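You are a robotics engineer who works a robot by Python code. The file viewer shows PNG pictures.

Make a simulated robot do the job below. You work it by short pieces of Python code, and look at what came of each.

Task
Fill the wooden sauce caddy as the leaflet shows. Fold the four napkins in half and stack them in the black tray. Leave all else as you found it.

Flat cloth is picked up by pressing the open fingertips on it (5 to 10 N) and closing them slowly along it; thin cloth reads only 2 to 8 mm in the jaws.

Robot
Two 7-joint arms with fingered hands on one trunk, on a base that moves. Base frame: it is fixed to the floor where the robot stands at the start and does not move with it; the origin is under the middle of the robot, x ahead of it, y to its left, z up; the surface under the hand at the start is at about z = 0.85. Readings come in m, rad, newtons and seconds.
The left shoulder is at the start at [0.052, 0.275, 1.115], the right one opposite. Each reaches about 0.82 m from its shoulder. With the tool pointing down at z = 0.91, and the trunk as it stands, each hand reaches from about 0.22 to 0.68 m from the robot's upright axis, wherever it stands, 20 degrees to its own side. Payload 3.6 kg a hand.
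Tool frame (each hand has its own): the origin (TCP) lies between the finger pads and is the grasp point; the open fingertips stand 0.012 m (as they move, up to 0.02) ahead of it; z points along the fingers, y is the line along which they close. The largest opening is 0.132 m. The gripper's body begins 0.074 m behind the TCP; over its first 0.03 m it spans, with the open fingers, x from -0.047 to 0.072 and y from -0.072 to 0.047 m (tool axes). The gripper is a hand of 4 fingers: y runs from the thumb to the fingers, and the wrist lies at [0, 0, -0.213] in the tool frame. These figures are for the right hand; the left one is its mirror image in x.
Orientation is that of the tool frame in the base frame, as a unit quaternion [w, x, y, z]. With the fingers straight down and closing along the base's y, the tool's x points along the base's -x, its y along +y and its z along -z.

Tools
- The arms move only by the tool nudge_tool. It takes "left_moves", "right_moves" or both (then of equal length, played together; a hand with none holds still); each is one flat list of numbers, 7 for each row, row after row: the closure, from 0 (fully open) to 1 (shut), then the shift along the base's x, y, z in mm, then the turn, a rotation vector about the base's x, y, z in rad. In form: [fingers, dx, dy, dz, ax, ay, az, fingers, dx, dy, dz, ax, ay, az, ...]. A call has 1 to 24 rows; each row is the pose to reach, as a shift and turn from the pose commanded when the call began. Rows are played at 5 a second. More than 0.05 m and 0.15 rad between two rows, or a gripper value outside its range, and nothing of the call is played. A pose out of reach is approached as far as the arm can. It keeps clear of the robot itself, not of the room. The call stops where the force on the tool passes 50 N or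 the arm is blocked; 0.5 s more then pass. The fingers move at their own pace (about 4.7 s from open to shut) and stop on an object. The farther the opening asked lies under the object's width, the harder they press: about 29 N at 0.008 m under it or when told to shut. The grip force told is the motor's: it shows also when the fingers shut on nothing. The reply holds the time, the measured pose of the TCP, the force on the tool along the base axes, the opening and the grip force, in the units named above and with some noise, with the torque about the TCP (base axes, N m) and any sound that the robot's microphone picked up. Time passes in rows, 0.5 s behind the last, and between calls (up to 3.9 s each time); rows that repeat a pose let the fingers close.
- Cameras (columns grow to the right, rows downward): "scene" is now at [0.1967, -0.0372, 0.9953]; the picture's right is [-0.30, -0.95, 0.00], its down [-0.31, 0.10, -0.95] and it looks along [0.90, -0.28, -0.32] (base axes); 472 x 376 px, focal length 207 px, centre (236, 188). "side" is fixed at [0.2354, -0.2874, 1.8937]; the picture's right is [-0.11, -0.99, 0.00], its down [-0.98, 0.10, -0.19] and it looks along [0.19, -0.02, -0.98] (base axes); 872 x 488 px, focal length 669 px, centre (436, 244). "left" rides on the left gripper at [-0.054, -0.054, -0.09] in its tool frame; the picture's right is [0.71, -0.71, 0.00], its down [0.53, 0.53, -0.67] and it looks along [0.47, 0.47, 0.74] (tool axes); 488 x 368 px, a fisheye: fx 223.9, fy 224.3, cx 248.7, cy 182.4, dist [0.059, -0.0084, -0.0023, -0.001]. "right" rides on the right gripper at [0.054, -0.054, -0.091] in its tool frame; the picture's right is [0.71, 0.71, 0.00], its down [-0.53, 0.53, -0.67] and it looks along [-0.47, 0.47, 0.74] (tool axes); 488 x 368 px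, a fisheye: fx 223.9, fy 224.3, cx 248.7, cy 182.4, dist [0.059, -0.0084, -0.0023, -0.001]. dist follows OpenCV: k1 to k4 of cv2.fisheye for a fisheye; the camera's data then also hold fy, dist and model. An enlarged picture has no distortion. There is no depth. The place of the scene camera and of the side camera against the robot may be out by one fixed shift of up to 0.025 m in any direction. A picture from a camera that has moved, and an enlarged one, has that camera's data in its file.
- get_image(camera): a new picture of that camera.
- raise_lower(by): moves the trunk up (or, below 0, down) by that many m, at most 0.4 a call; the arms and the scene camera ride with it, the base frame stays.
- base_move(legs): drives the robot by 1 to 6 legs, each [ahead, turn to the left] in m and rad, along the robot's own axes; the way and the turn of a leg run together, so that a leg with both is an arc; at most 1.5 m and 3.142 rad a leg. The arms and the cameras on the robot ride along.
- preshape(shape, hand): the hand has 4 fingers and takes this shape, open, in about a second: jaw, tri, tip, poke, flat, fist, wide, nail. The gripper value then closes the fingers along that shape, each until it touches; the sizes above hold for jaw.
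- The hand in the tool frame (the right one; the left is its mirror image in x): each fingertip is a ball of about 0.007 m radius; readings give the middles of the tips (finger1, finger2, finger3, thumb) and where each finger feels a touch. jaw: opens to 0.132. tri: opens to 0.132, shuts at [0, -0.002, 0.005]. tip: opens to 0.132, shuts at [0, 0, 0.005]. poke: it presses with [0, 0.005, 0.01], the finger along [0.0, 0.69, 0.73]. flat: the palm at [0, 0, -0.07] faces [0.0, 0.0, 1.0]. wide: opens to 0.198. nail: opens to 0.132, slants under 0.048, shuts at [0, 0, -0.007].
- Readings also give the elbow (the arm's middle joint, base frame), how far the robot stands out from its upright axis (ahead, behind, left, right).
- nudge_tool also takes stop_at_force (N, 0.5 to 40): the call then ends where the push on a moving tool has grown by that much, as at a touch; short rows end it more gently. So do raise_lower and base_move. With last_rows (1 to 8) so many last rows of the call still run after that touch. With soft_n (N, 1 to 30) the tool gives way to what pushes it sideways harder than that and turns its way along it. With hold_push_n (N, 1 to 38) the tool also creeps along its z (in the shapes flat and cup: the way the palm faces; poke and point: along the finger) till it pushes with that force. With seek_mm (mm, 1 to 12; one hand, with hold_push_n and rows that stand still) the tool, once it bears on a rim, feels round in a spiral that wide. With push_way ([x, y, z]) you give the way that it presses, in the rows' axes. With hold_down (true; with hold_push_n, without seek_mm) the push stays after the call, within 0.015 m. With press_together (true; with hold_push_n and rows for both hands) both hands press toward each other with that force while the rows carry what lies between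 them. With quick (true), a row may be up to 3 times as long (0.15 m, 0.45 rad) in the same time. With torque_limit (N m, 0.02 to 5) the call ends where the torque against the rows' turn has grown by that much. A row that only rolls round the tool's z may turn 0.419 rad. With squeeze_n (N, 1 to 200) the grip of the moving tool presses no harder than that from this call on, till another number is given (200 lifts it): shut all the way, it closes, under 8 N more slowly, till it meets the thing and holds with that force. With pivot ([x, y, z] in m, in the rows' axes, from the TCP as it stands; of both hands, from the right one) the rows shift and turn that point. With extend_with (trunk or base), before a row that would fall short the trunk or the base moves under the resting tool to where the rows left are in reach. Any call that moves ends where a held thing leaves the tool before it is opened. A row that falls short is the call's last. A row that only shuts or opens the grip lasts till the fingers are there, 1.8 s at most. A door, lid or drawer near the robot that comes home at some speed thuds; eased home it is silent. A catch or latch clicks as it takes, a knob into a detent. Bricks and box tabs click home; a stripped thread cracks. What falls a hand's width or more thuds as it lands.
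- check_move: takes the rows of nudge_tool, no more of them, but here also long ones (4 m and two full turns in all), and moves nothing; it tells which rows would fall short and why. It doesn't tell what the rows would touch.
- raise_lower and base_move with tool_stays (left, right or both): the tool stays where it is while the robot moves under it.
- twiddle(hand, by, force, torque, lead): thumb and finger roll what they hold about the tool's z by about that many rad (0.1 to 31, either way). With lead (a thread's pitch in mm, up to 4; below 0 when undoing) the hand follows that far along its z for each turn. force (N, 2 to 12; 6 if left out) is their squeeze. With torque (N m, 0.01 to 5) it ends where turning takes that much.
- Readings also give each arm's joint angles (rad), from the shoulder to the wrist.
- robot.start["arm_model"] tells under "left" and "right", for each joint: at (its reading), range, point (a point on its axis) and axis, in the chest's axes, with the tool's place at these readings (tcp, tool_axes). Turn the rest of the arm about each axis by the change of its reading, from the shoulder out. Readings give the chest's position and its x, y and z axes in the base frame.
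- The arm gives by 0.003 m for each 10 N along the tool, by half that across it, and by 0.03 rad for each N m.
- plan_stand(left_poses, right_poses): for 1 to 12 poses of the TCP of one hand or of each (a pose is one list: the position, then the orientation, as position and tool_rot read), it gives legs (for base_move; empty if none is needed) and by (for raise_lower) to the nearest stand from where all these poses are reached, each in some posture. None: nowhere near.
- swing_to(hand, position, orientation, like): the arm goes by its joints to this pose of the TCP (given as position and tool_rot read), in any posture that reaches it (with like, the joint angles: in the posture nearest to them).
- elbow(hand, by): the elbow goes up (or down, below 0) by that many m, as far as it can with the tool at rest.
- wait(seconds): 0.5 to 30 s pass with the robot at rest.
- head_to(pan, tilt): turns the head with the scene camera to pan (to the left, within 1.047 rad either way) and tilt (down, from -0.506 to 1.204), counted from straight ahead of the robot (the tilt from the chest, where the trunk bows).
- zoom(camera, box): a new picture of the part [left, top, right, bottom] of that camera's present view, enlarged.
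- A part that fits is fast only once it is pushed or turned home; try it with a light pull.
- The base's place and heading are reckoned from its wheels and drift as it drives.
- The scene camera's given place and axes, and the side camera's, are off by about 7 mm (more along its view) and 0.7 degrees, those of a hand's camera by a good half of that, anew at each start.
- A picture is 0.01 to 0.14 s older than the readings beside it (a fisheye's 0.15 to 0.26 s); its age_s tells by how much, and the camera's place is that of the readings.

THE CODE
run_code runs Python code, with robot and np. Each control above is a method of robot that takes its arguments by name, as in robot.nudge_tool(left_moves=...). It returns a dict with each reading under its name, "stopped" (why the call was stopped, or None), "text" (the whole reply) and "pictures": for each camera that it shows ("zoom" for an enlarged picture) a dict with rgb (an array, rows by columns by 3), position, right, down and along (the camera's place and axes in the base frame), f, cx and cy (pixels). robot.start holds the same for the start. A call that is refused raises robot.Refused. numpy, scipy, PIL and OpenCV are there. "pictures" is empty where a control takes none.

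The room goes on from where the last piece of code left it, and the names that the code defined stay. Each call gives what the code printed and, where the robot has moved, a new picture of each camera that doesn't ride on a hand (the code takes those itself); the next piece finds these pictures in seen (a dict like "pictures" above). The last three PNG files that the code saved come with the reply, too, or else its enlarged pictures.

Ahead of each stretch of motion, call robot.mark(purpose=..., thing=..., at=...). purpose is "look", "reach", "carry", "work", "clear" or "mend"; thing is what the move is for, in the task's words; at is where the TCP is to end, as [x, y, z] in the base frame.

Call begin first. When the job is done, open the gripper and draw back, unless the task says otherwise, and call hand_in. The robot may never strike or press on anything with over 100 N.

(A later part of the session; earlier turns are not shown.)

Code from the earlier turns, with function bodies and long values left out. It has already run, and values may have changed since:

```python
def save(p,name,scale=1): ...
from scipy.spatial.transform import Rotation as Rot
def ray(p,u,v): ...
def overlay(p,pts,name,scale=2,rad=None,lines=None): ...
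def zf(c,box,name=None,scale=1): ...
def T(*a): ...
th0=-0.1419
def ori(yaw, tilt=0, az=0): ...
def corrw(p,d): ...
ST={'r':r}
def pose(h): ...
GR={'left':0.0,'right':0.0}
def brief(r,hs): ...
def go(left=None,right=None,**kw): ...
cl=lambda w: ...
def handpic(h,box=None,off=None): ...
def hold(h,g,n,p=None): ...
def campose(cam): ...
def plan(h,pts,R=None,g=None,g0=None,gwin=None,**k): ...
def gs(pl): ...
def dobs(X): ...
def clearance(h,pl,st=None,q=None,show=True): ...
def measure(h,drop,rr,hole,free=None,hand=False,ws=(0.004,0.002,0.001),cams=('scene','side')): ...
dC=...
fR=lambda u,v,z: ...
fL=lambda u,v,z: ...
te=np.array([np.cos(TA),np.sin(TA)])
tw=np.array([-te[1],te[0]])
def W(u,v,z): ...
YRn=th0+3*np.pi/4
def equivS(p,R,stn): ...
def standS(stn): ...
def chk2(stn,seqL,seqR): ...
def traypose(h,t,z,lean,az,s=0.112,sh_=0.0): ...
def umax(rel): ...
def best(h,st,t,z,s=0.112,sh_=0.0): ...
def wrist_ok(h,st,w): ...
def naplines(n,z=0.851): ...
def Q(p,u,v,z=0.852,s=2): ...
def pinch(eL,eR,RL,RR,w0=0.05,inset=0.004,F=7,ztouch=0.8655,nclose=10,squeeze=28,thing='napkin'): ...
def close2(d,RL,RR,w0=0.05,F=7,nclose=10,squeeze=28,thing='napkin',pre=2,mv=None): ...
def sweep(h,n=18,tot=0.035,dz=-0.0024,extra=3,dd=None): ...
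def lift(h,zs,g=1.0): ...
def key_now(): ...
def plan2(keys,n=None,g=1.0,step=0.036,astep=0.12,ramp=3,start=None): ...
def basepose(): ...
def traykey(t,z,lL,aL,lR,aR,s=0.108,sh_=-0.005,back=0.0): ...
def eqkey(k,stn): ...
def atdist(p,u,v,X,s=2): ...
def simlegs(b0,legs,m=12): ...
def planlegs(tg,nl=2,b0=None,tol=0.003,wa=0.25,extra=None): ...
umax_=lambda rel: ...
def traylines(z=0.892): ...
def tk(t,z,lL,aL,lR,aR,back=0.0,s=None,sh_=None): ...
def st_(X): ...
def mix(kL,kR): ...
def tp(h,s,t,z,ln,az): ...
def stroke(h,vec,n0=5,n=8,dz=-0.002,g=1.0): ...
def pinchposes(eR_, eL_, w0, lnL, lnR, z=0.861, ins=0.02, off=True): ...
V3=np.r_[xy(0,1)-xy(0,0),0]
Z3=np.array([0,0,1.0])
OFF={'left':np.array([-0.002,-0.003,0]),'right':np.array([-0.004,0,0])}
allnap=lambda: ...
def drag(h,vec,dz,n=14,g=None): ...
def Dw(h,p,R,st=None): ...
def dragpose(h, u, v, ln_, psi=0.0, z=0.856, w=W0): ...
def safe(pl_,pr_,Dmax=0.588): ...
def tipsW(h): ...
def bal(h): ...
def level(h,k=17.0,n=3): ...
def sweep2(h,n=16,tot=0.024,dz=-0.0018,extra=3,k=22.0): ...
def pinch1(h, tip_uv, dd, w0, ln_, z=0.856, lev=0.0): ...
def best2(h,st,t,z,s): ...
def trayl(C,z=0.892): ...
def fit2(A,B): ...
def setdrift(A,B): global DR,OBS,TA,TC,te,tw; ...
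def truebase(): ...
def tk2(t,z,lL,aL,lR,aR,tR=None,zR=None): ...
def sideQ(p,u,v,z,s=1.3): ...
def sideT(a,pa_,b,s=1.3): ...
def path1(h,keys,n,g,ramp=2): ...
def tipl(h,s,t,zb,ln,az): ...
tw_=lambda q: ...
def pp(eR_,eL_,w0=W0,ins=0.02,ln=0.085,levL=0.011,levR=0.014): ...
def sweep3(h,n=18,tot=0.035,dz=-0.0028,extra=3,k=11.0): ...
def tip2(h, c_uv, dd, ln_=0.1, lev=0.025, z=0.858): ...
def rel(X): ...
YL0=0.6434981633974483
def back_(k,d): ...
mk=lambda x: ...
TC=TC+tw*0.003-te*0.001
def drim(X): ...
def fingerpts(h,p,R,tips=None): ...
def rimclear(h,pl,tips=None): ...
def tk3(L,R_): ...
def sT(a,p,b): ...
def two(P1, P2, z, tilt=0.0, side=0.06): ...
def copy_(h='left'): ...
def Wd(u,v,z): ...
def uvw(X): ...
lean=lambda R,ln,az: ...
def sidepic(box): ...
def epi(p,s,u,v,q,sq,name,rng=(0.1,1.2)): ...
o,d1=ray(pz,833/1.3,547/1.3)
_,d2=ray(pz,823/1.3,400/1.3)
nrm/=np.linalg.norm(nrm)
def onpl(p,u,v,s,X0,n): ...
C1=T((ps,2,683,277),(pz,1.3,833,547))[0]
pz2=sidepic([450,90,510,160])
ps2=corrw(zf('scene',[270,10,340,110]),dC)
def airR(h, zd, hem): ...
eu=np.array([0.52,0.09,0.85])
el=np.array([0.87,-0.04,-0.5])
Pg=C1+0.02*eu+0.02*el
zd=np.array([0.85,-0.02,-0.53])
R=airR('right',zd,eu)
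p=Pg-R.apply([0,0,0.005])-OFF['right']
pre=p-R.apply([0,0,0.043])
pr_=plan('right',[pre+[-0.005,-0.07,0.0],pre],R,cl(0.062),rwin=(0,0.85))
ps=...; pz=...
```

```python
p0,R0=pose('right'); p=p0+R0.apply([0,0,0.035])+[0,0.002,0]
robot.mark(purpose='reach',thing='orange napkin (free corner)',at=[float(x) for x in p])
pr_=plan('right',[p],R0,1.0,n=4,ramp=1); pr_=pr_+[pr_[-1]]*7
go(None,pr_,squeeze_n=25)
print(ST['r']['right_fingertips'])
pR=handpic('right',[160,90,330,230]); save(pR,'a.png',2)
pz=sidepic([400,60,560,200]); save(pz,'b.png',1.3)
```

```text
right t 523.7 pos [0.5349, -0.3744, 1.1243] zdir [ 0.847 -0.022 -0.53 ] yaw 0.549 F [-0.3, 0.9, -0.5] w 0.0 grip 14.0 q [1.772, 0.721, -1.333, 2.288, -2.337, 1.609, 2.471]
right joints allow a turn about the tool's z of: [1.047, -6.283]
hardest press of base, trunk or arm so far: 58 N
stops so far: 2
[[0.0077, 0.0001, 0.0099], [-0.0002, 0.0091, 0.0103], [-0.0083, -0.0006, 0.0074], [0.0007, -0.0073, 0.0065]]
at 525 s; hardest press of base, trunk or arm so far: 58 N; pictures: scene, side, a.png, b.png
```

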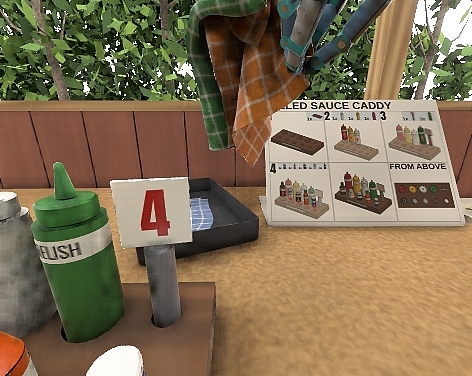

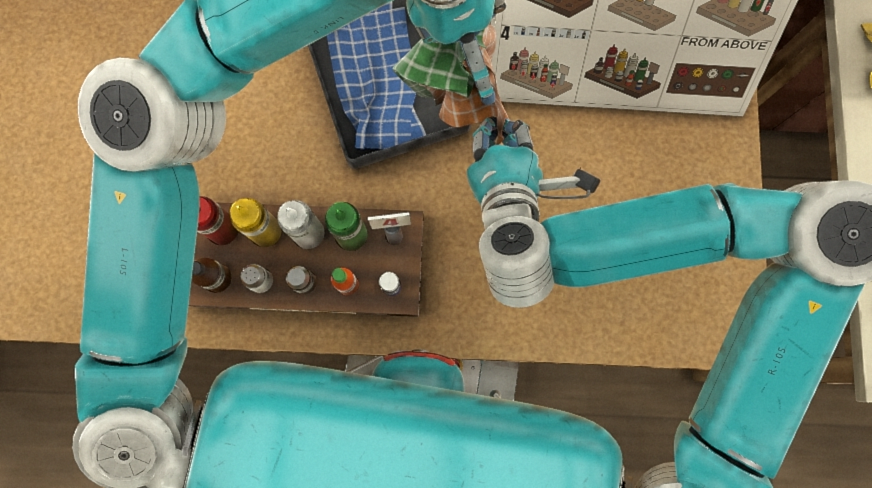

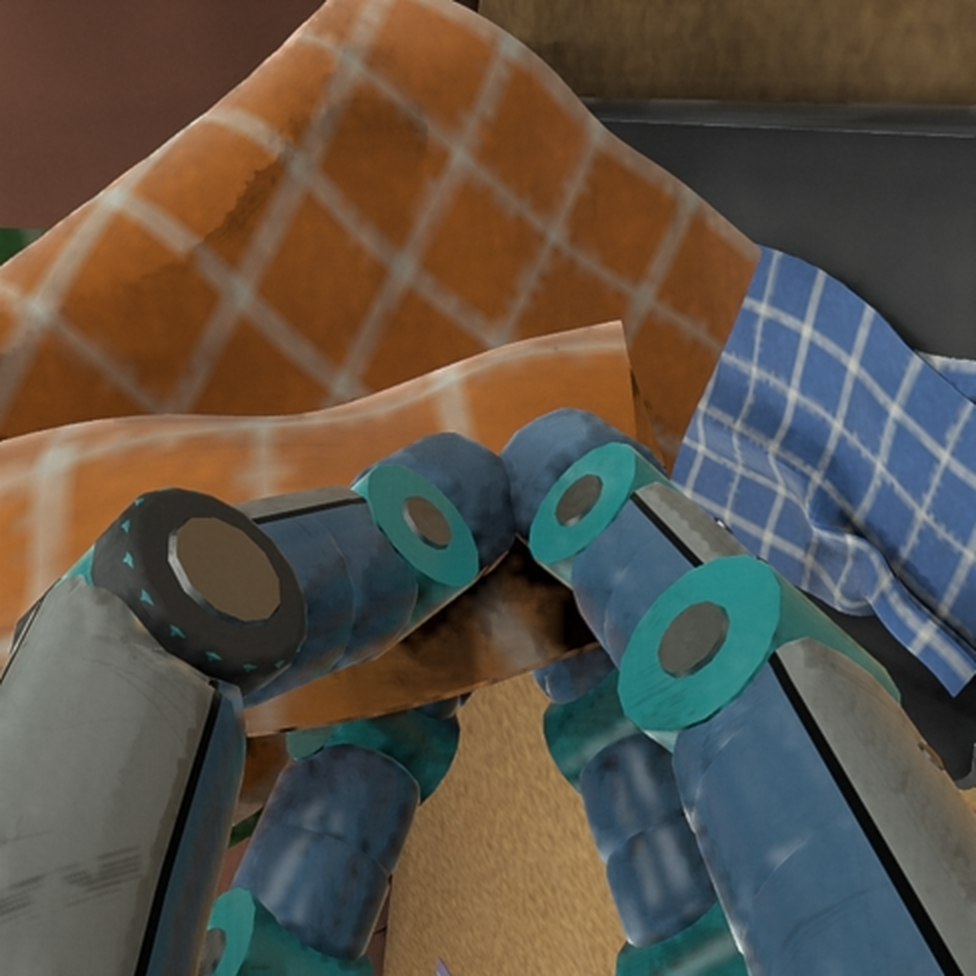

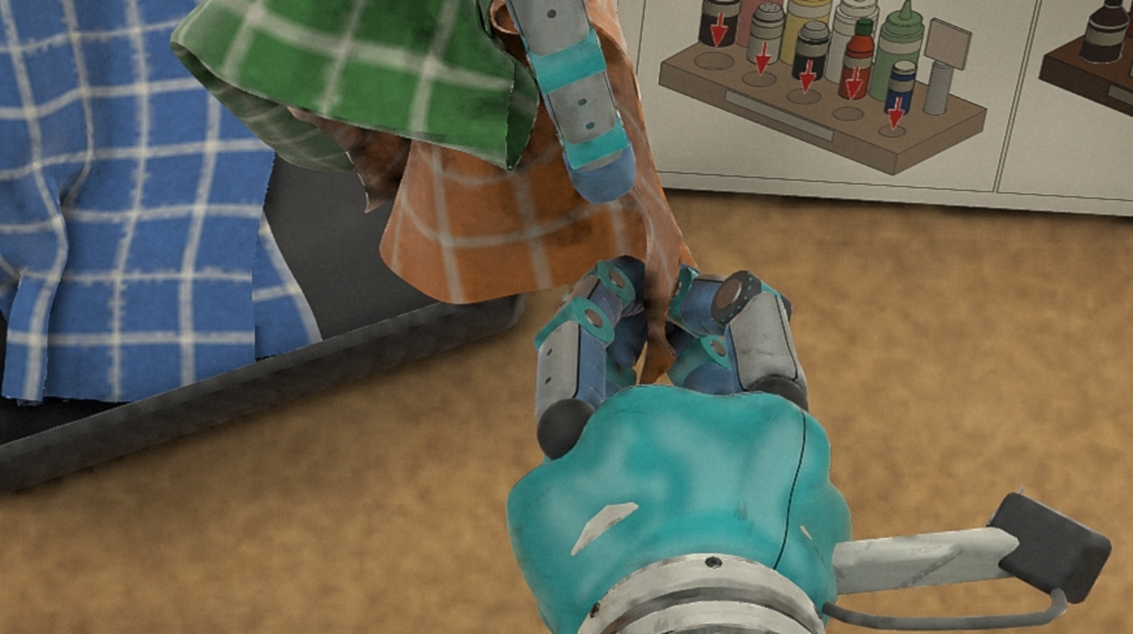

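```python
RL0=pose('left')[1]
def upright(R):
    z=R.apply([0,0,1]); ax=np.cross(z,-Z3); s=np.linalg.norm(ax)
    return Rot.from_rotvec(ax/max(s,1e-9)*np.arctan2(s,-z[2]))*R
RLu=upright(RL0)
def wl(h,u,v,z): return Wd(u,v,z)-OFF[h]
K=[(wl('left',0.52,-0.345,1.20),lean(RLu,0.28,-1.2),wl('right',0.48,-0.43,1.12),lean(ori(YRn-0.7),0.6,0.7)),
   (wl('left',0.45,-0.38,1.09),lean(RLu,0.33,-1.35),wl('right',0.44,-0.49,1.04),lean(ori(YRn-0.1),0.45,1.4)),
   (wl('left',0.575,-0.385,0.915),lean(RLu,0.36,-1.2),wl('right',0.545,-0.495,0.95),lean(ori(YRn),0.45,1.3))]
pl_,pr_=plan2(K,step=0.03)
print(len(pl_),[round(np.linalg.norm(a[1]-b[1]),3) for a,b in zip(pl_,pr_)])
def handgap(pl_,pr_,ltips=None):
    out=[]
    for (_,a,Ra),(_,b,Rb) in zip(pl_,pr_):
        def balls(h,p,R,tips=None):
            sx=1 if h=='right' else -1
            B=[(p+R.apply([0,0,-t]),0.05) for t in(0.09,0.13,0.17)]+[(p+R.apply([0,0,-.213]),0.06),(p+R.apply([.062*sx,-.062,-.1]),0.025)]
            return B+[(x-OFF[h],0.011) for x in fingerpts(h,p,R,tips)]
        A=balls('left',a,Ra,ltips); B=balls('right',b,Rb)
        out.append(min(np.linalg.norm(x-y)-r1-r2 for x,r1 in A for y,r2 in B))
    return np.round(out,3)
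print(handgap(pl_,pr_)); safe(pl_,pr_); print(rimclear('left',pl_))
print([uvw(W(*(TC+te*s+tw*t),0)) for s,t in[(-.16,-.101),(-.16,.101)]])
```

```text
23 [np.float64(0.136), np.float64(0.135), np.float64(0.133), np.float64(0.131), np.float64(0.129), np.float64(0.128), np.float64(0.126), np.float64(0.125), np.float64(0.124), np.float64(0.124), np.float64(0.125), np.float64(0.125), np.float64(0.125), np.float64(0.123), np.float64(0.12), np.float64(0.118), np.float64(0.116), np.float64(0.116), np.float64(0.116), np.float64(0.117), np.float64(0.119), np.float64(0.121), np.float64(0.121)]
[0.03  0.027 0.022 0.019 0.018 0.019 0.021 0.025 0.029 0.035 0.041 0.046 0.051 0.053 0.053 0.053 0.055 0.054 0.054 0.056 0.057 0.058 0.059]
left Dmax 0.543 q2min 0.26 clear [0.091 0.093 0.178 0.065] g 1.0 1.0
right Dmax 0.402 q2min 0.75 clear [0.138 0.114 0.234 0.216] g 1.0 1.0
every row is in reach
[0.335 0.334 0.33  0.325 0.319 0.313 0.308 0.302 0.295 0.286 0.275 0.263 0.247 0.228 0.204 0.179 0.154 0.128 0.104 0.081 0.064 0.055 0.051]
[array([ 0.657, -0.299]), array([ 0.584, -0.111])]
at 525 s; hardest press of base, trunk or arm so far: 58 N; pictures: scene, side
```

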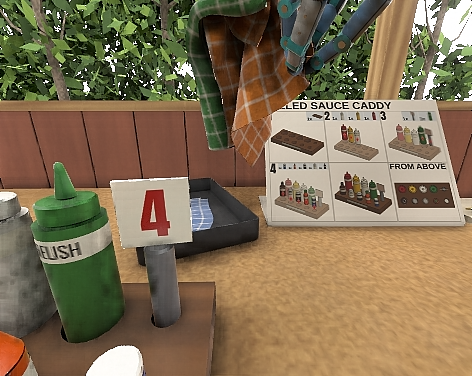

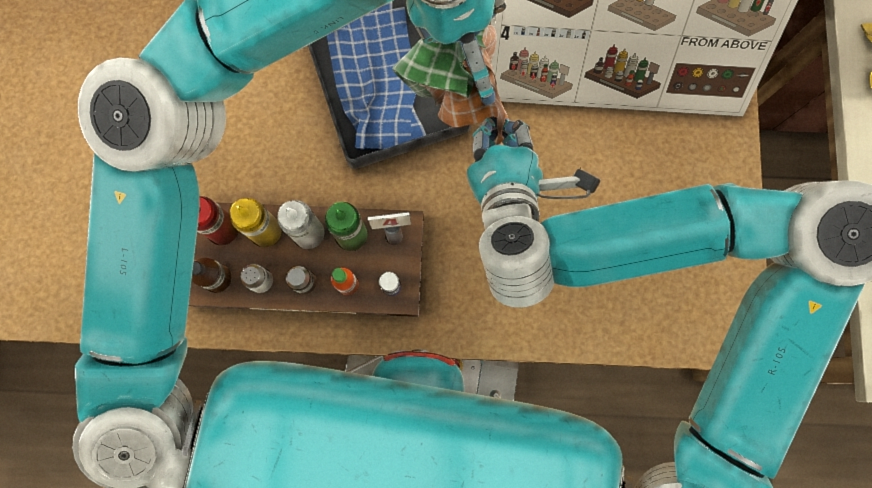

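```python
robot.mark(purpose='carry',thing='green napkin (set aside on the table while the orange one is folded)',at=[float(x) for x in pl_[-1][1]])
go(pl_,pr_)
pz=sidepic([420,80,700,330]); save(pz,'a.png',1.3)
ps=campose('scene'); save(ps,'b.png',2)
```

```text
left t 530.2 pos [0.5497, -0.4382, 0.9147] zdir [ 0.081 -0.346 -0.935] yaw 0.298 F [-0.6, 0.0, 0.3] w 0.0118 grip 11.3 q [1.52, 0.269, -1.401, 1.354, -1.724, 1.075, 0.354]
right t 530.2 pos [0.5124, -0.548, 0.9495] zdir [ 0.177  0.4   -0.899] yaw 2.165 F [-0.2, 0.1, -0.4] w 0.0 grip 24.4 q [1.257, 1.218, -1.283, 1.887, -1.356, 1.004, -0.012]
left joints allow a turn about the tool's z of: [3.316, -2.967]
right joints allow a turn about the tool's z of: [3.84, -2.967]
hardest press of base, trunk or arm so far: 58 N
stops so far: 2
at 530 s; hardest press of base, trunk or arm so far: 58 N; pictures: scene, side, a.png, b.png
```

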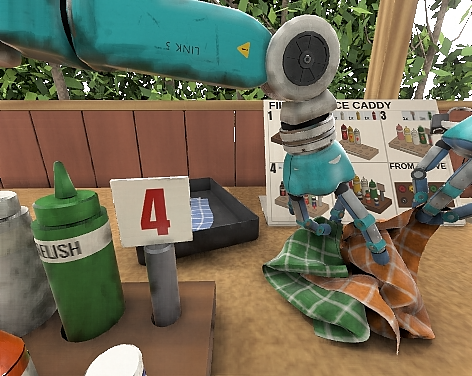

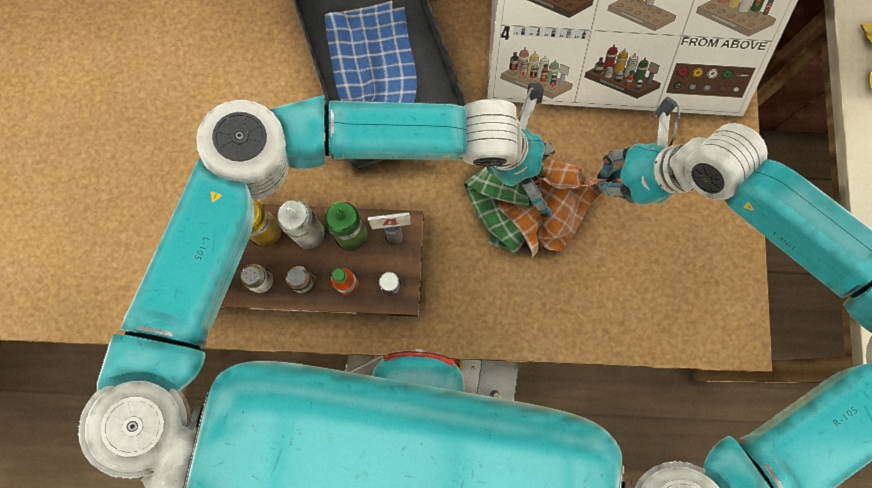

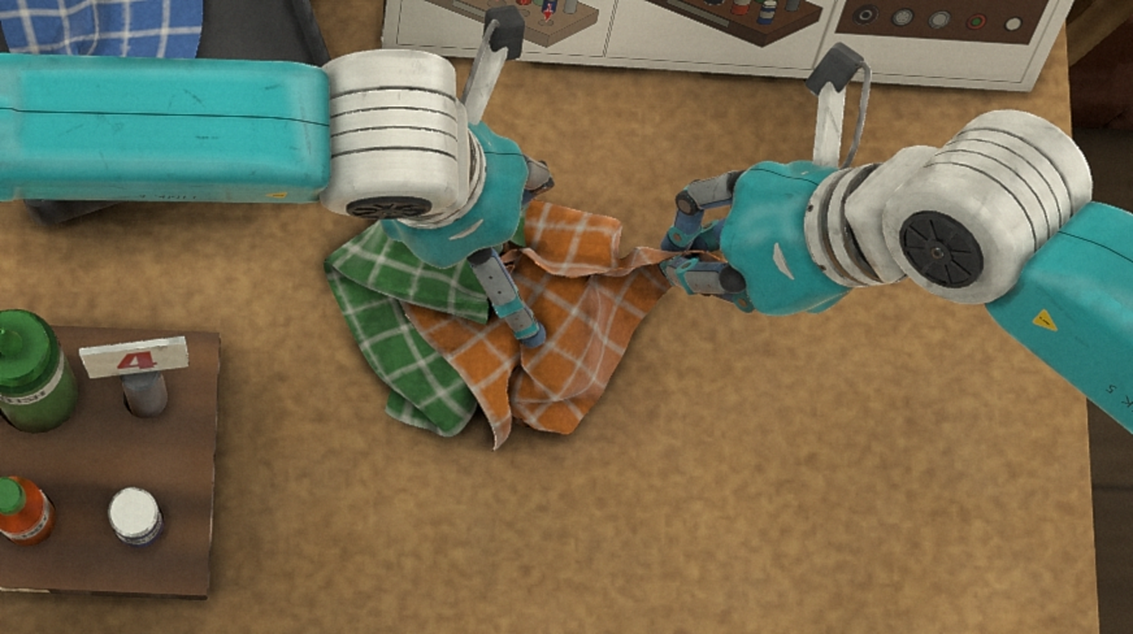

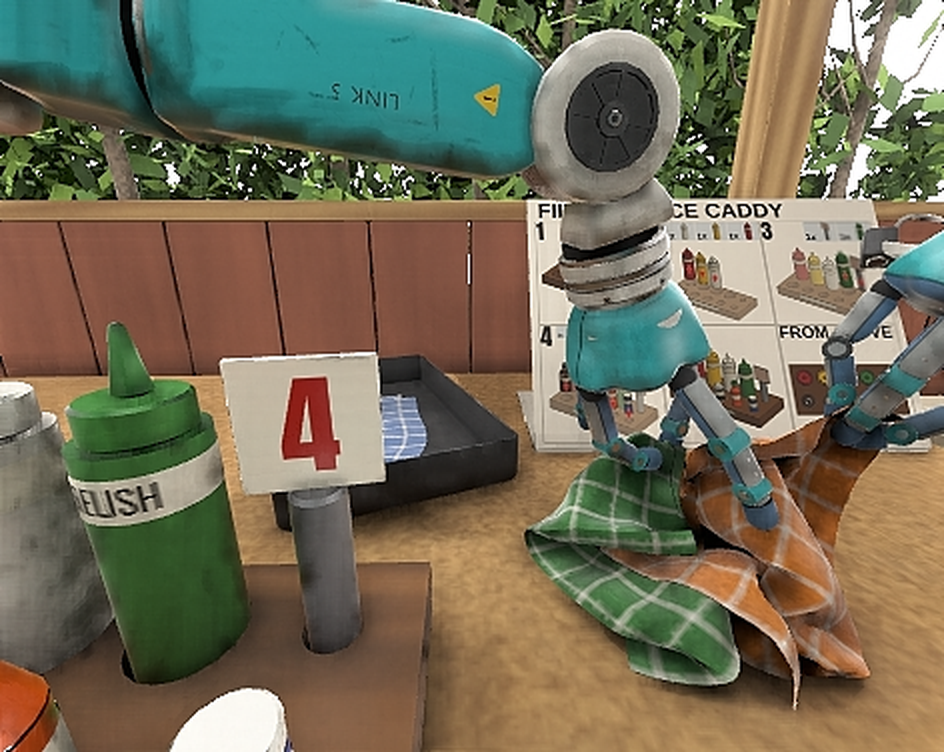

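```python
YLn=YL0
gL=cl(0.06)
aL,RL=pose('left'); aR,RR=pose('right')
kL=[(wl('left',0.575,-0.36,1.0),RL),(wl('left',0.57,-0.27,1.10),lean(ori(YL0-0.15),0.65,-1.35)),(wl('left',0.57,-0.19,1.14),lean(ori(YL0),0.85,-1.4))]
kR=[(wl('right',0.545,-0.54,0.99),RR),(wl('right',0.55,-0.53,1.13),lean(ori(YRn),0.35,1.1)),(wl('right',0.56,-0.42,1.27),lean(ori(YRn),0.25,0.7))]
n=18
pl_=hold('left',gL,4)+path1('left',kL,n-2,gL); pl_+=[pl_[-1]]*2
pr_=hold('right',1.0,5)+path1('right',kR,n-1,1.0)
print(handgap(pl_,pr_))
if safe(pl_,pr_):
    robot.mark(purpose='clear',thing='green napkin (left lets go); orange napkin lifted by its corner',at=[float(x) for x in pl_[-1][1]])
    go(pl_,pr_)
    pz=sidepic([380,40,660,300]); save(pz,'a.png',1.3)
    ps=campose('scene'); save(ps,'b.png',2)
    pL=handpic('left'); save(pL,'c.png',2)
```

```text
[0.059 0.059 0.059 0.059 0.059 0.069 0.093 0.113 0.122 0.131 0.141 0.152 0.164 0.176 0.187 0.195 0.201 0.206 0.207 0.202 0.193 0.19 ]
left Dmax 0.506 q2min 0.27 clear [0.094 0.087 0.206 0.065] g 0.55 0.55
right Dmax 0.488 q2min 0.94 clear [0.265 0.246 0.331 0.331] g 1.0 1.0
every row is in reach
left t 535.8 pos [0.5608, -0.2434, 1.1401] zdir [ 0.025 -0.749 -0.662] yaw 0.847 F [-0.7, 0.2, 0.0] w 0.0611 grip 0.0 q [1.346, 1.143, -0.899, 2.016, -1.265, 0.965, 0.454]
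right t 535.8 pos [0.5342, -0.4742, 1.2704] zdir [ 0.205  0.127 -0.971] yaw 2.222 F [-0.1, 0.2, -0.2] w 0.0 grip 24.6 q [2.004, 0.932, -1.169, 1.454, -1.154, 1.731, 0.206]
left joints allow a turn about the tool's z of: [3.491, -4.014]
right joints allow a turn about the tool's z of: [2.967, -3.142]
hardest press of base, trunk or arm so far: 58 N
stops so far: 2
at 537 s; hardest press of base, trunk or arm so far: 58 N; pictures: scene, side, a.png, b.png, c.png
```

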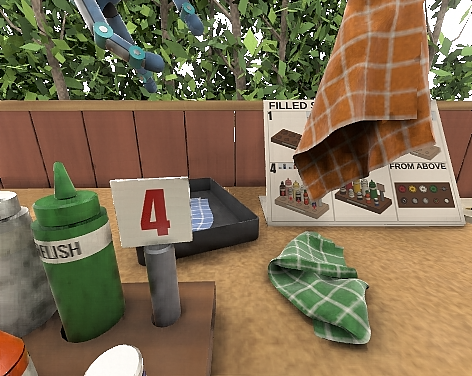

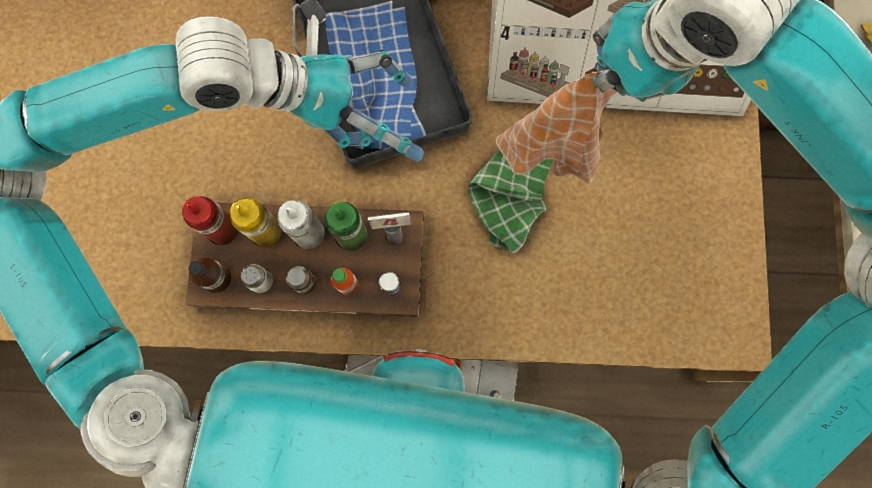

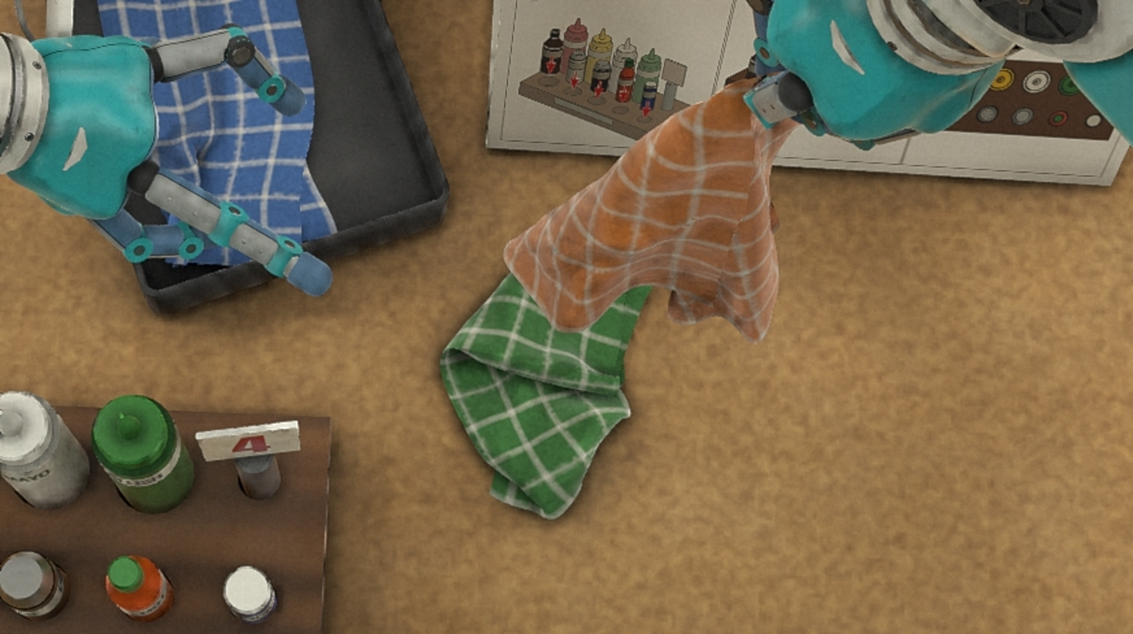

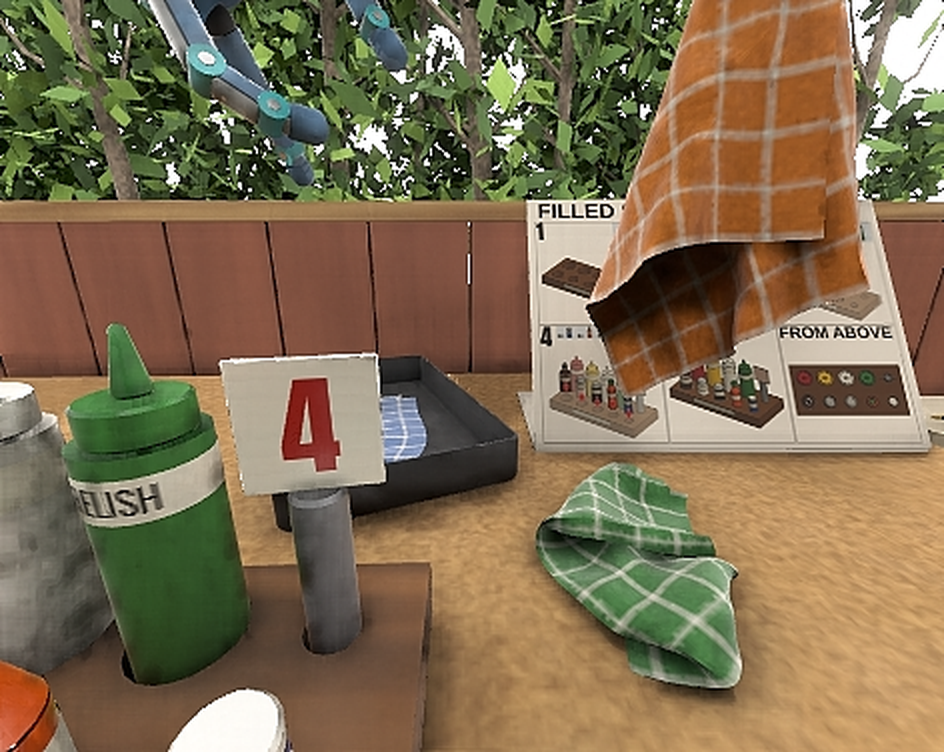

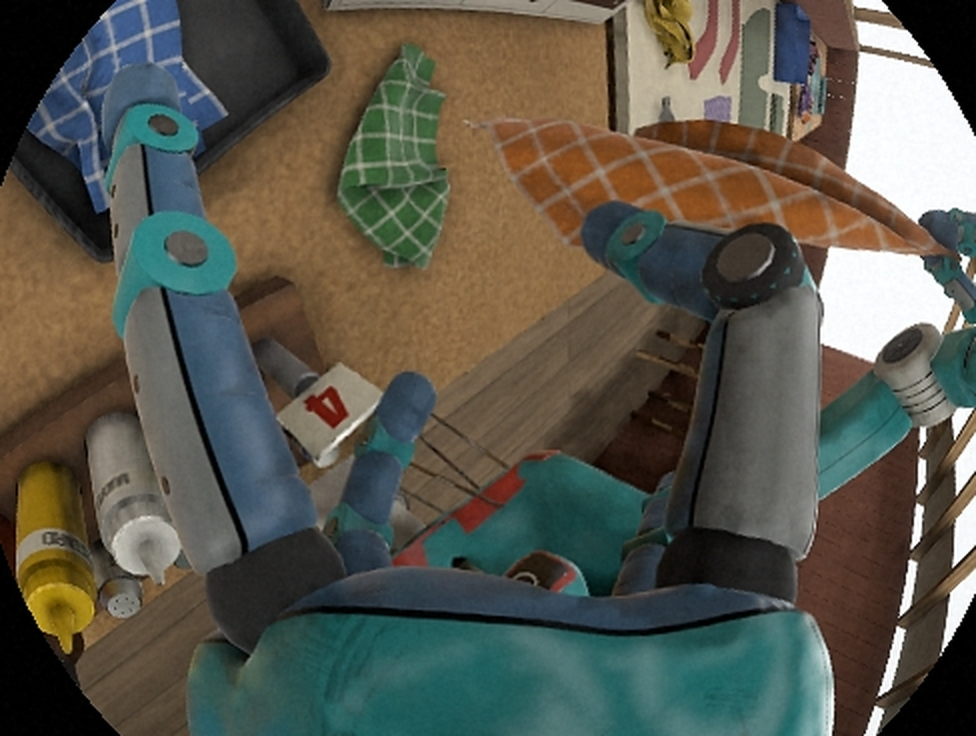

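```python
ps=corrw(zf('scene',[270,0,472,210]),dC); save(ps,'a.png',2)
pR=handpic('right'); save(pR,'b.png',2)
pz=sidepic([480,40,660,200]); save(pz,'c.png',1.3)
```

```text
at 540 s; hardest press of base, trunk or arm so far: 58 N; pictures: a.png, b.png, c.png
```

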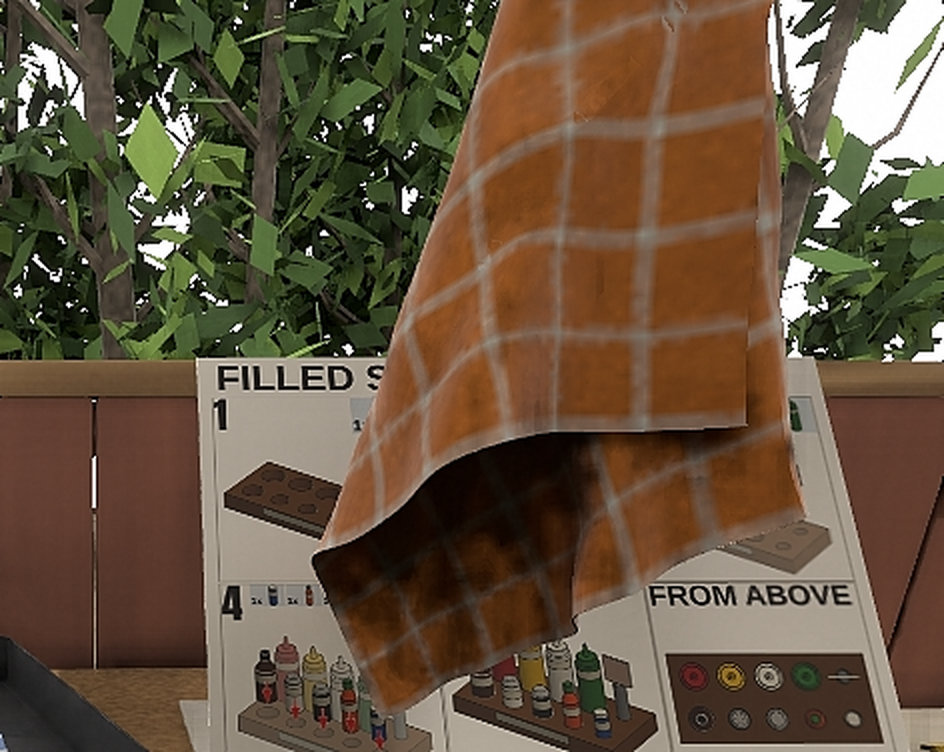

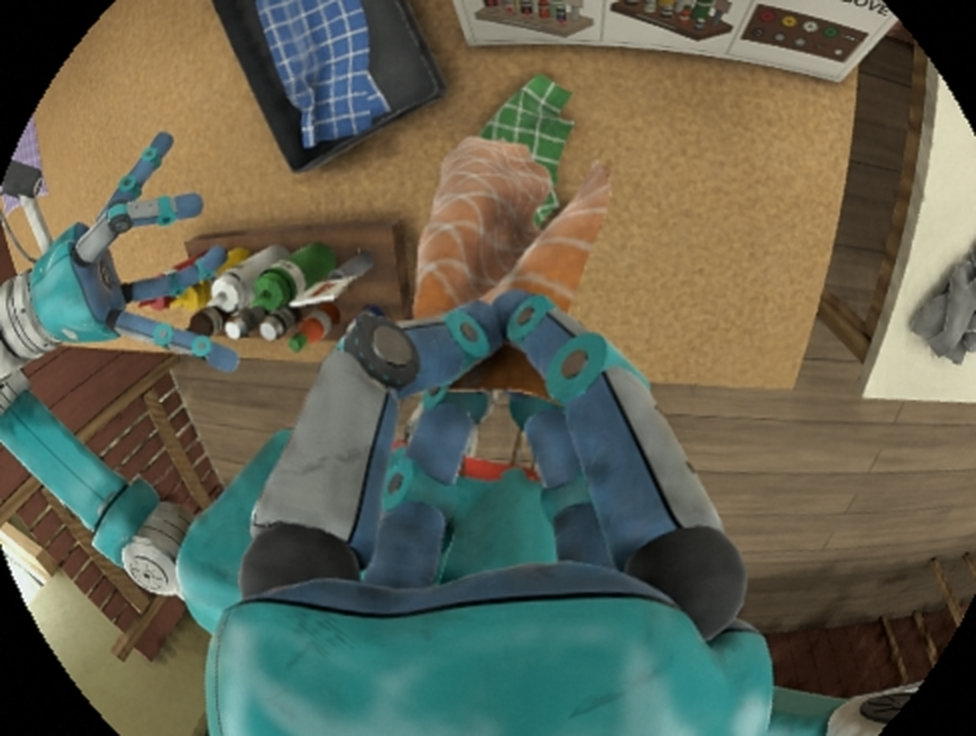

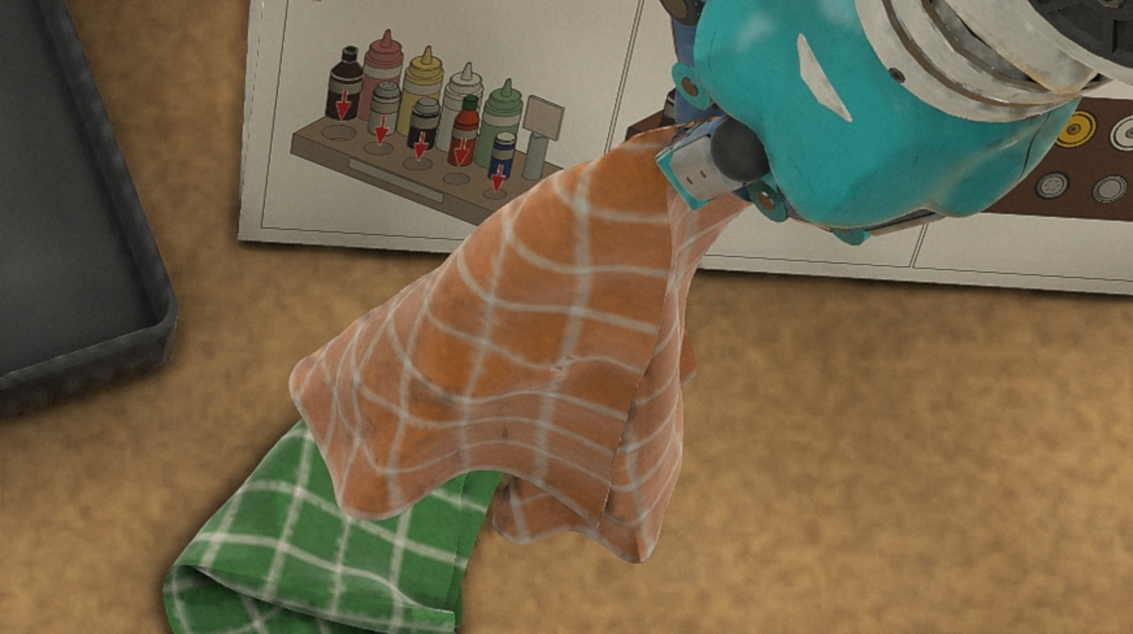

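```python
B,e=T((ps,2,745,426),(pz,1.3,598,527)); print(B,uvw(B),e, B-pose('right')[0])
B1,e=T((ps,2,640,428),(pz,1.3,540,486)); print(B1,e,(B1-B).round(3))
B2,e=T((ps,2,555,431),(pz,1.3,462,472)); print(B2,e,(B2-B).round(3))
B3,e=T((ps,2,746,323),(pz,1.3,607,480)); print(B3,e,(B3-B).round(3))
B4,e=T((ps,2,756,220),(pz,1.3,620,432)); print(B4,e,(B4-B).round(3))
D,e=T((ps,2,805,515),(pz,1.3,694,378)); print('other',D,e)
epi(ps,2,805,515,pz,1.3,'a.png',(0.15,0.5))
epi(ps,2,745,426,pz,1.3,'b.png',(0.15,0.5))
epi(ps,2,385,712,pz,1.3,'c.png',(0.15,0.5))
```

```text
[ 0.4958 -0.4825  1.0617] [ 0.527 -0.431] [2.8 2.8] [-0.0384 -0.0083 -0.2087]
[ 0.511  -0.4648  1.0614] [2. 2.] [ 0.015  0.018 -0.   ]
[ 0.5166 -0.441   1.0606] [2.7 2.7] [ 0.021  0.041 -0.001]
[ 0.5021 -0.4807  1.0888] [3.5 3.5] [0.006 0.002 0.027]
[ 0.5077 -0.4804  1.1152] [4.6 4.6] [0.012 0.002 0.053]
other [ 0.54   -0.5349  1.0355] [19.9 19.9]
at 540 s; hardest press of base, trunk or arm so far: 58 N; pictures: a.png, b.png, c.png
```

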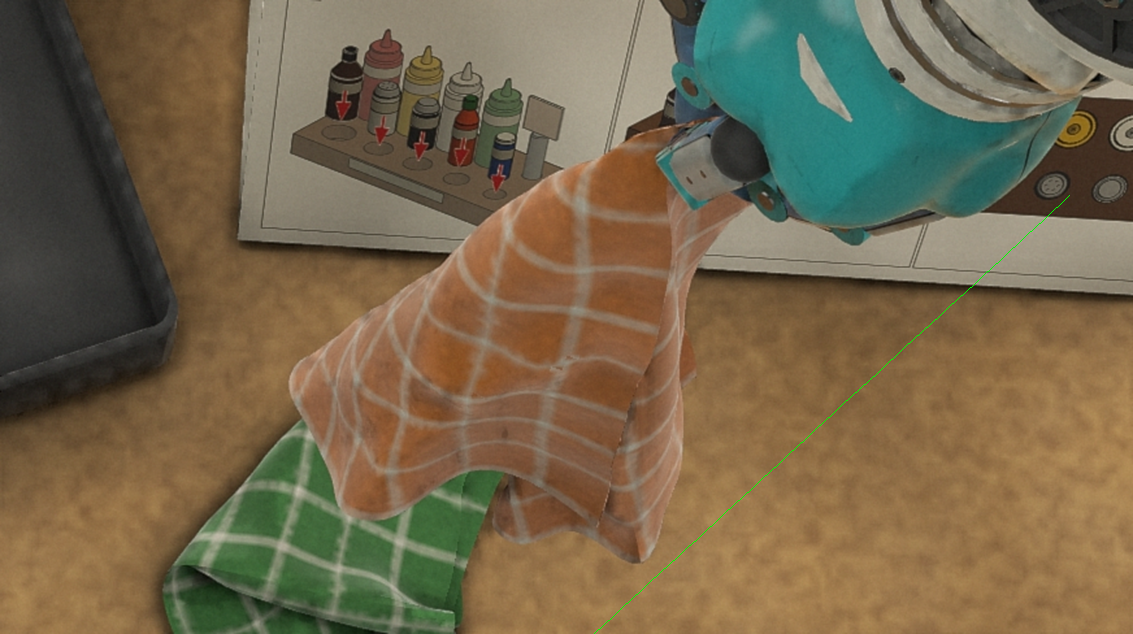

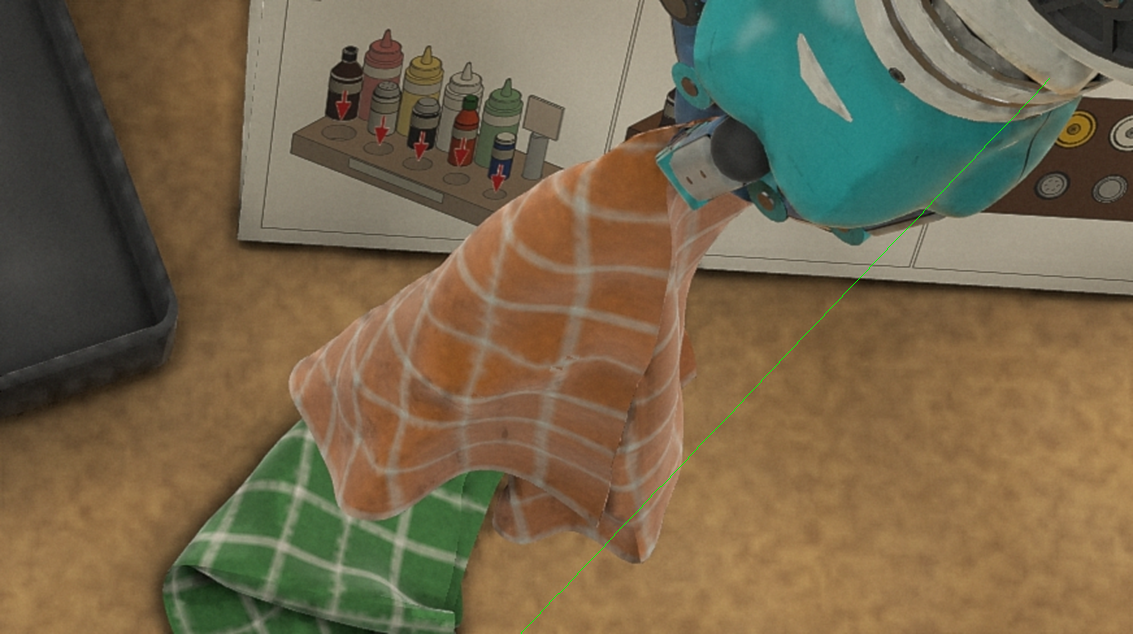

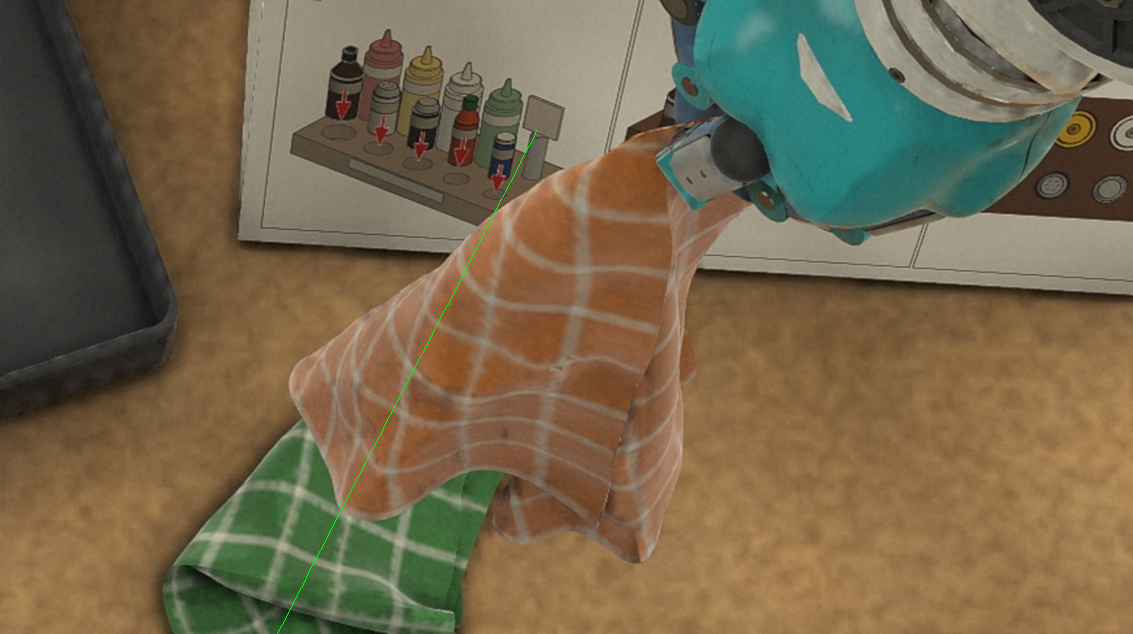

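```python
Rt=lean(lean(ori(YRn),0.8,-np.pi/2),0.12,0)
pr_=plan('right',[wl('right',0.545,-0.44,1.275)],Rt,1.0)
pl_=hold('left',GR['left'],len(pr_))
print(len(pr_),handgap(pl_,pr_))
if safe(None,pr_):
    robot.mark(purpose='work',thing='orange napkin (let its next corner hang free)',at=[float(x) for x in pr_[-1][1]])
    go(None,pr_)
    robot.mark(purpose='reach',thing='orange napkin (second corner)',at=[float(x) for x in pose('left')[0]])
    ST['r']=robot.preshape(shape='jaw',hand='left'); GR['left']=0.0; brief(ST['r'],['left'])
    ps=corrw(zf('scene',[270,0,472,210]),dC); save(ps,'a.png',2)
    pL=handpic('left'); save(pL,'b.png',2)
    pz=sidepic([450,40,660,220]); save(pz,'c.png',1.3)
```

```text
10 [0.181 0.18  0.177 0.175 0.173 0.171 0.17  0.165 0.16  0.157]
right Dmax 0.517 q2min 0.49 clear [0.309 0.295 0.376 0.36 ] g 1.0 1.0
every row is in reach
right t 542.6 pos [0.5175, -0.4934, 1.2738] zdir [-0.011 -0.721 -0.693] yaw 2.007 F [-0.4, 0.6, 0.5] w 0.0 grip 25.2 q [2.501, 0.497, -2.011, 1.299, -1.115, 1.951, 0.044]
right joints allow a turn about the tool's z of: [3.142, -2.967]
hardest press of base, trunk or arm so far: 58 N
stops so far: 2
left t 543.6 pos [0.5608, -0.2432, 1.1401] zdir [ 0.026 -0.749 -0.663] yaw 0.845 F [-0.6, 0.3, 0.0] w 0.131 grip 0.0 q [1.344, 1.143, -0.899, 2.016, -1.267, 0.963, 0.454]
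hardest press of base, trunk or arm so far: 58 N
stops so far: 2
at 545 s; hardest press of base, trunk or arm so far: 58 N; pictures: scene, side, a.png, b.png, c.png
```

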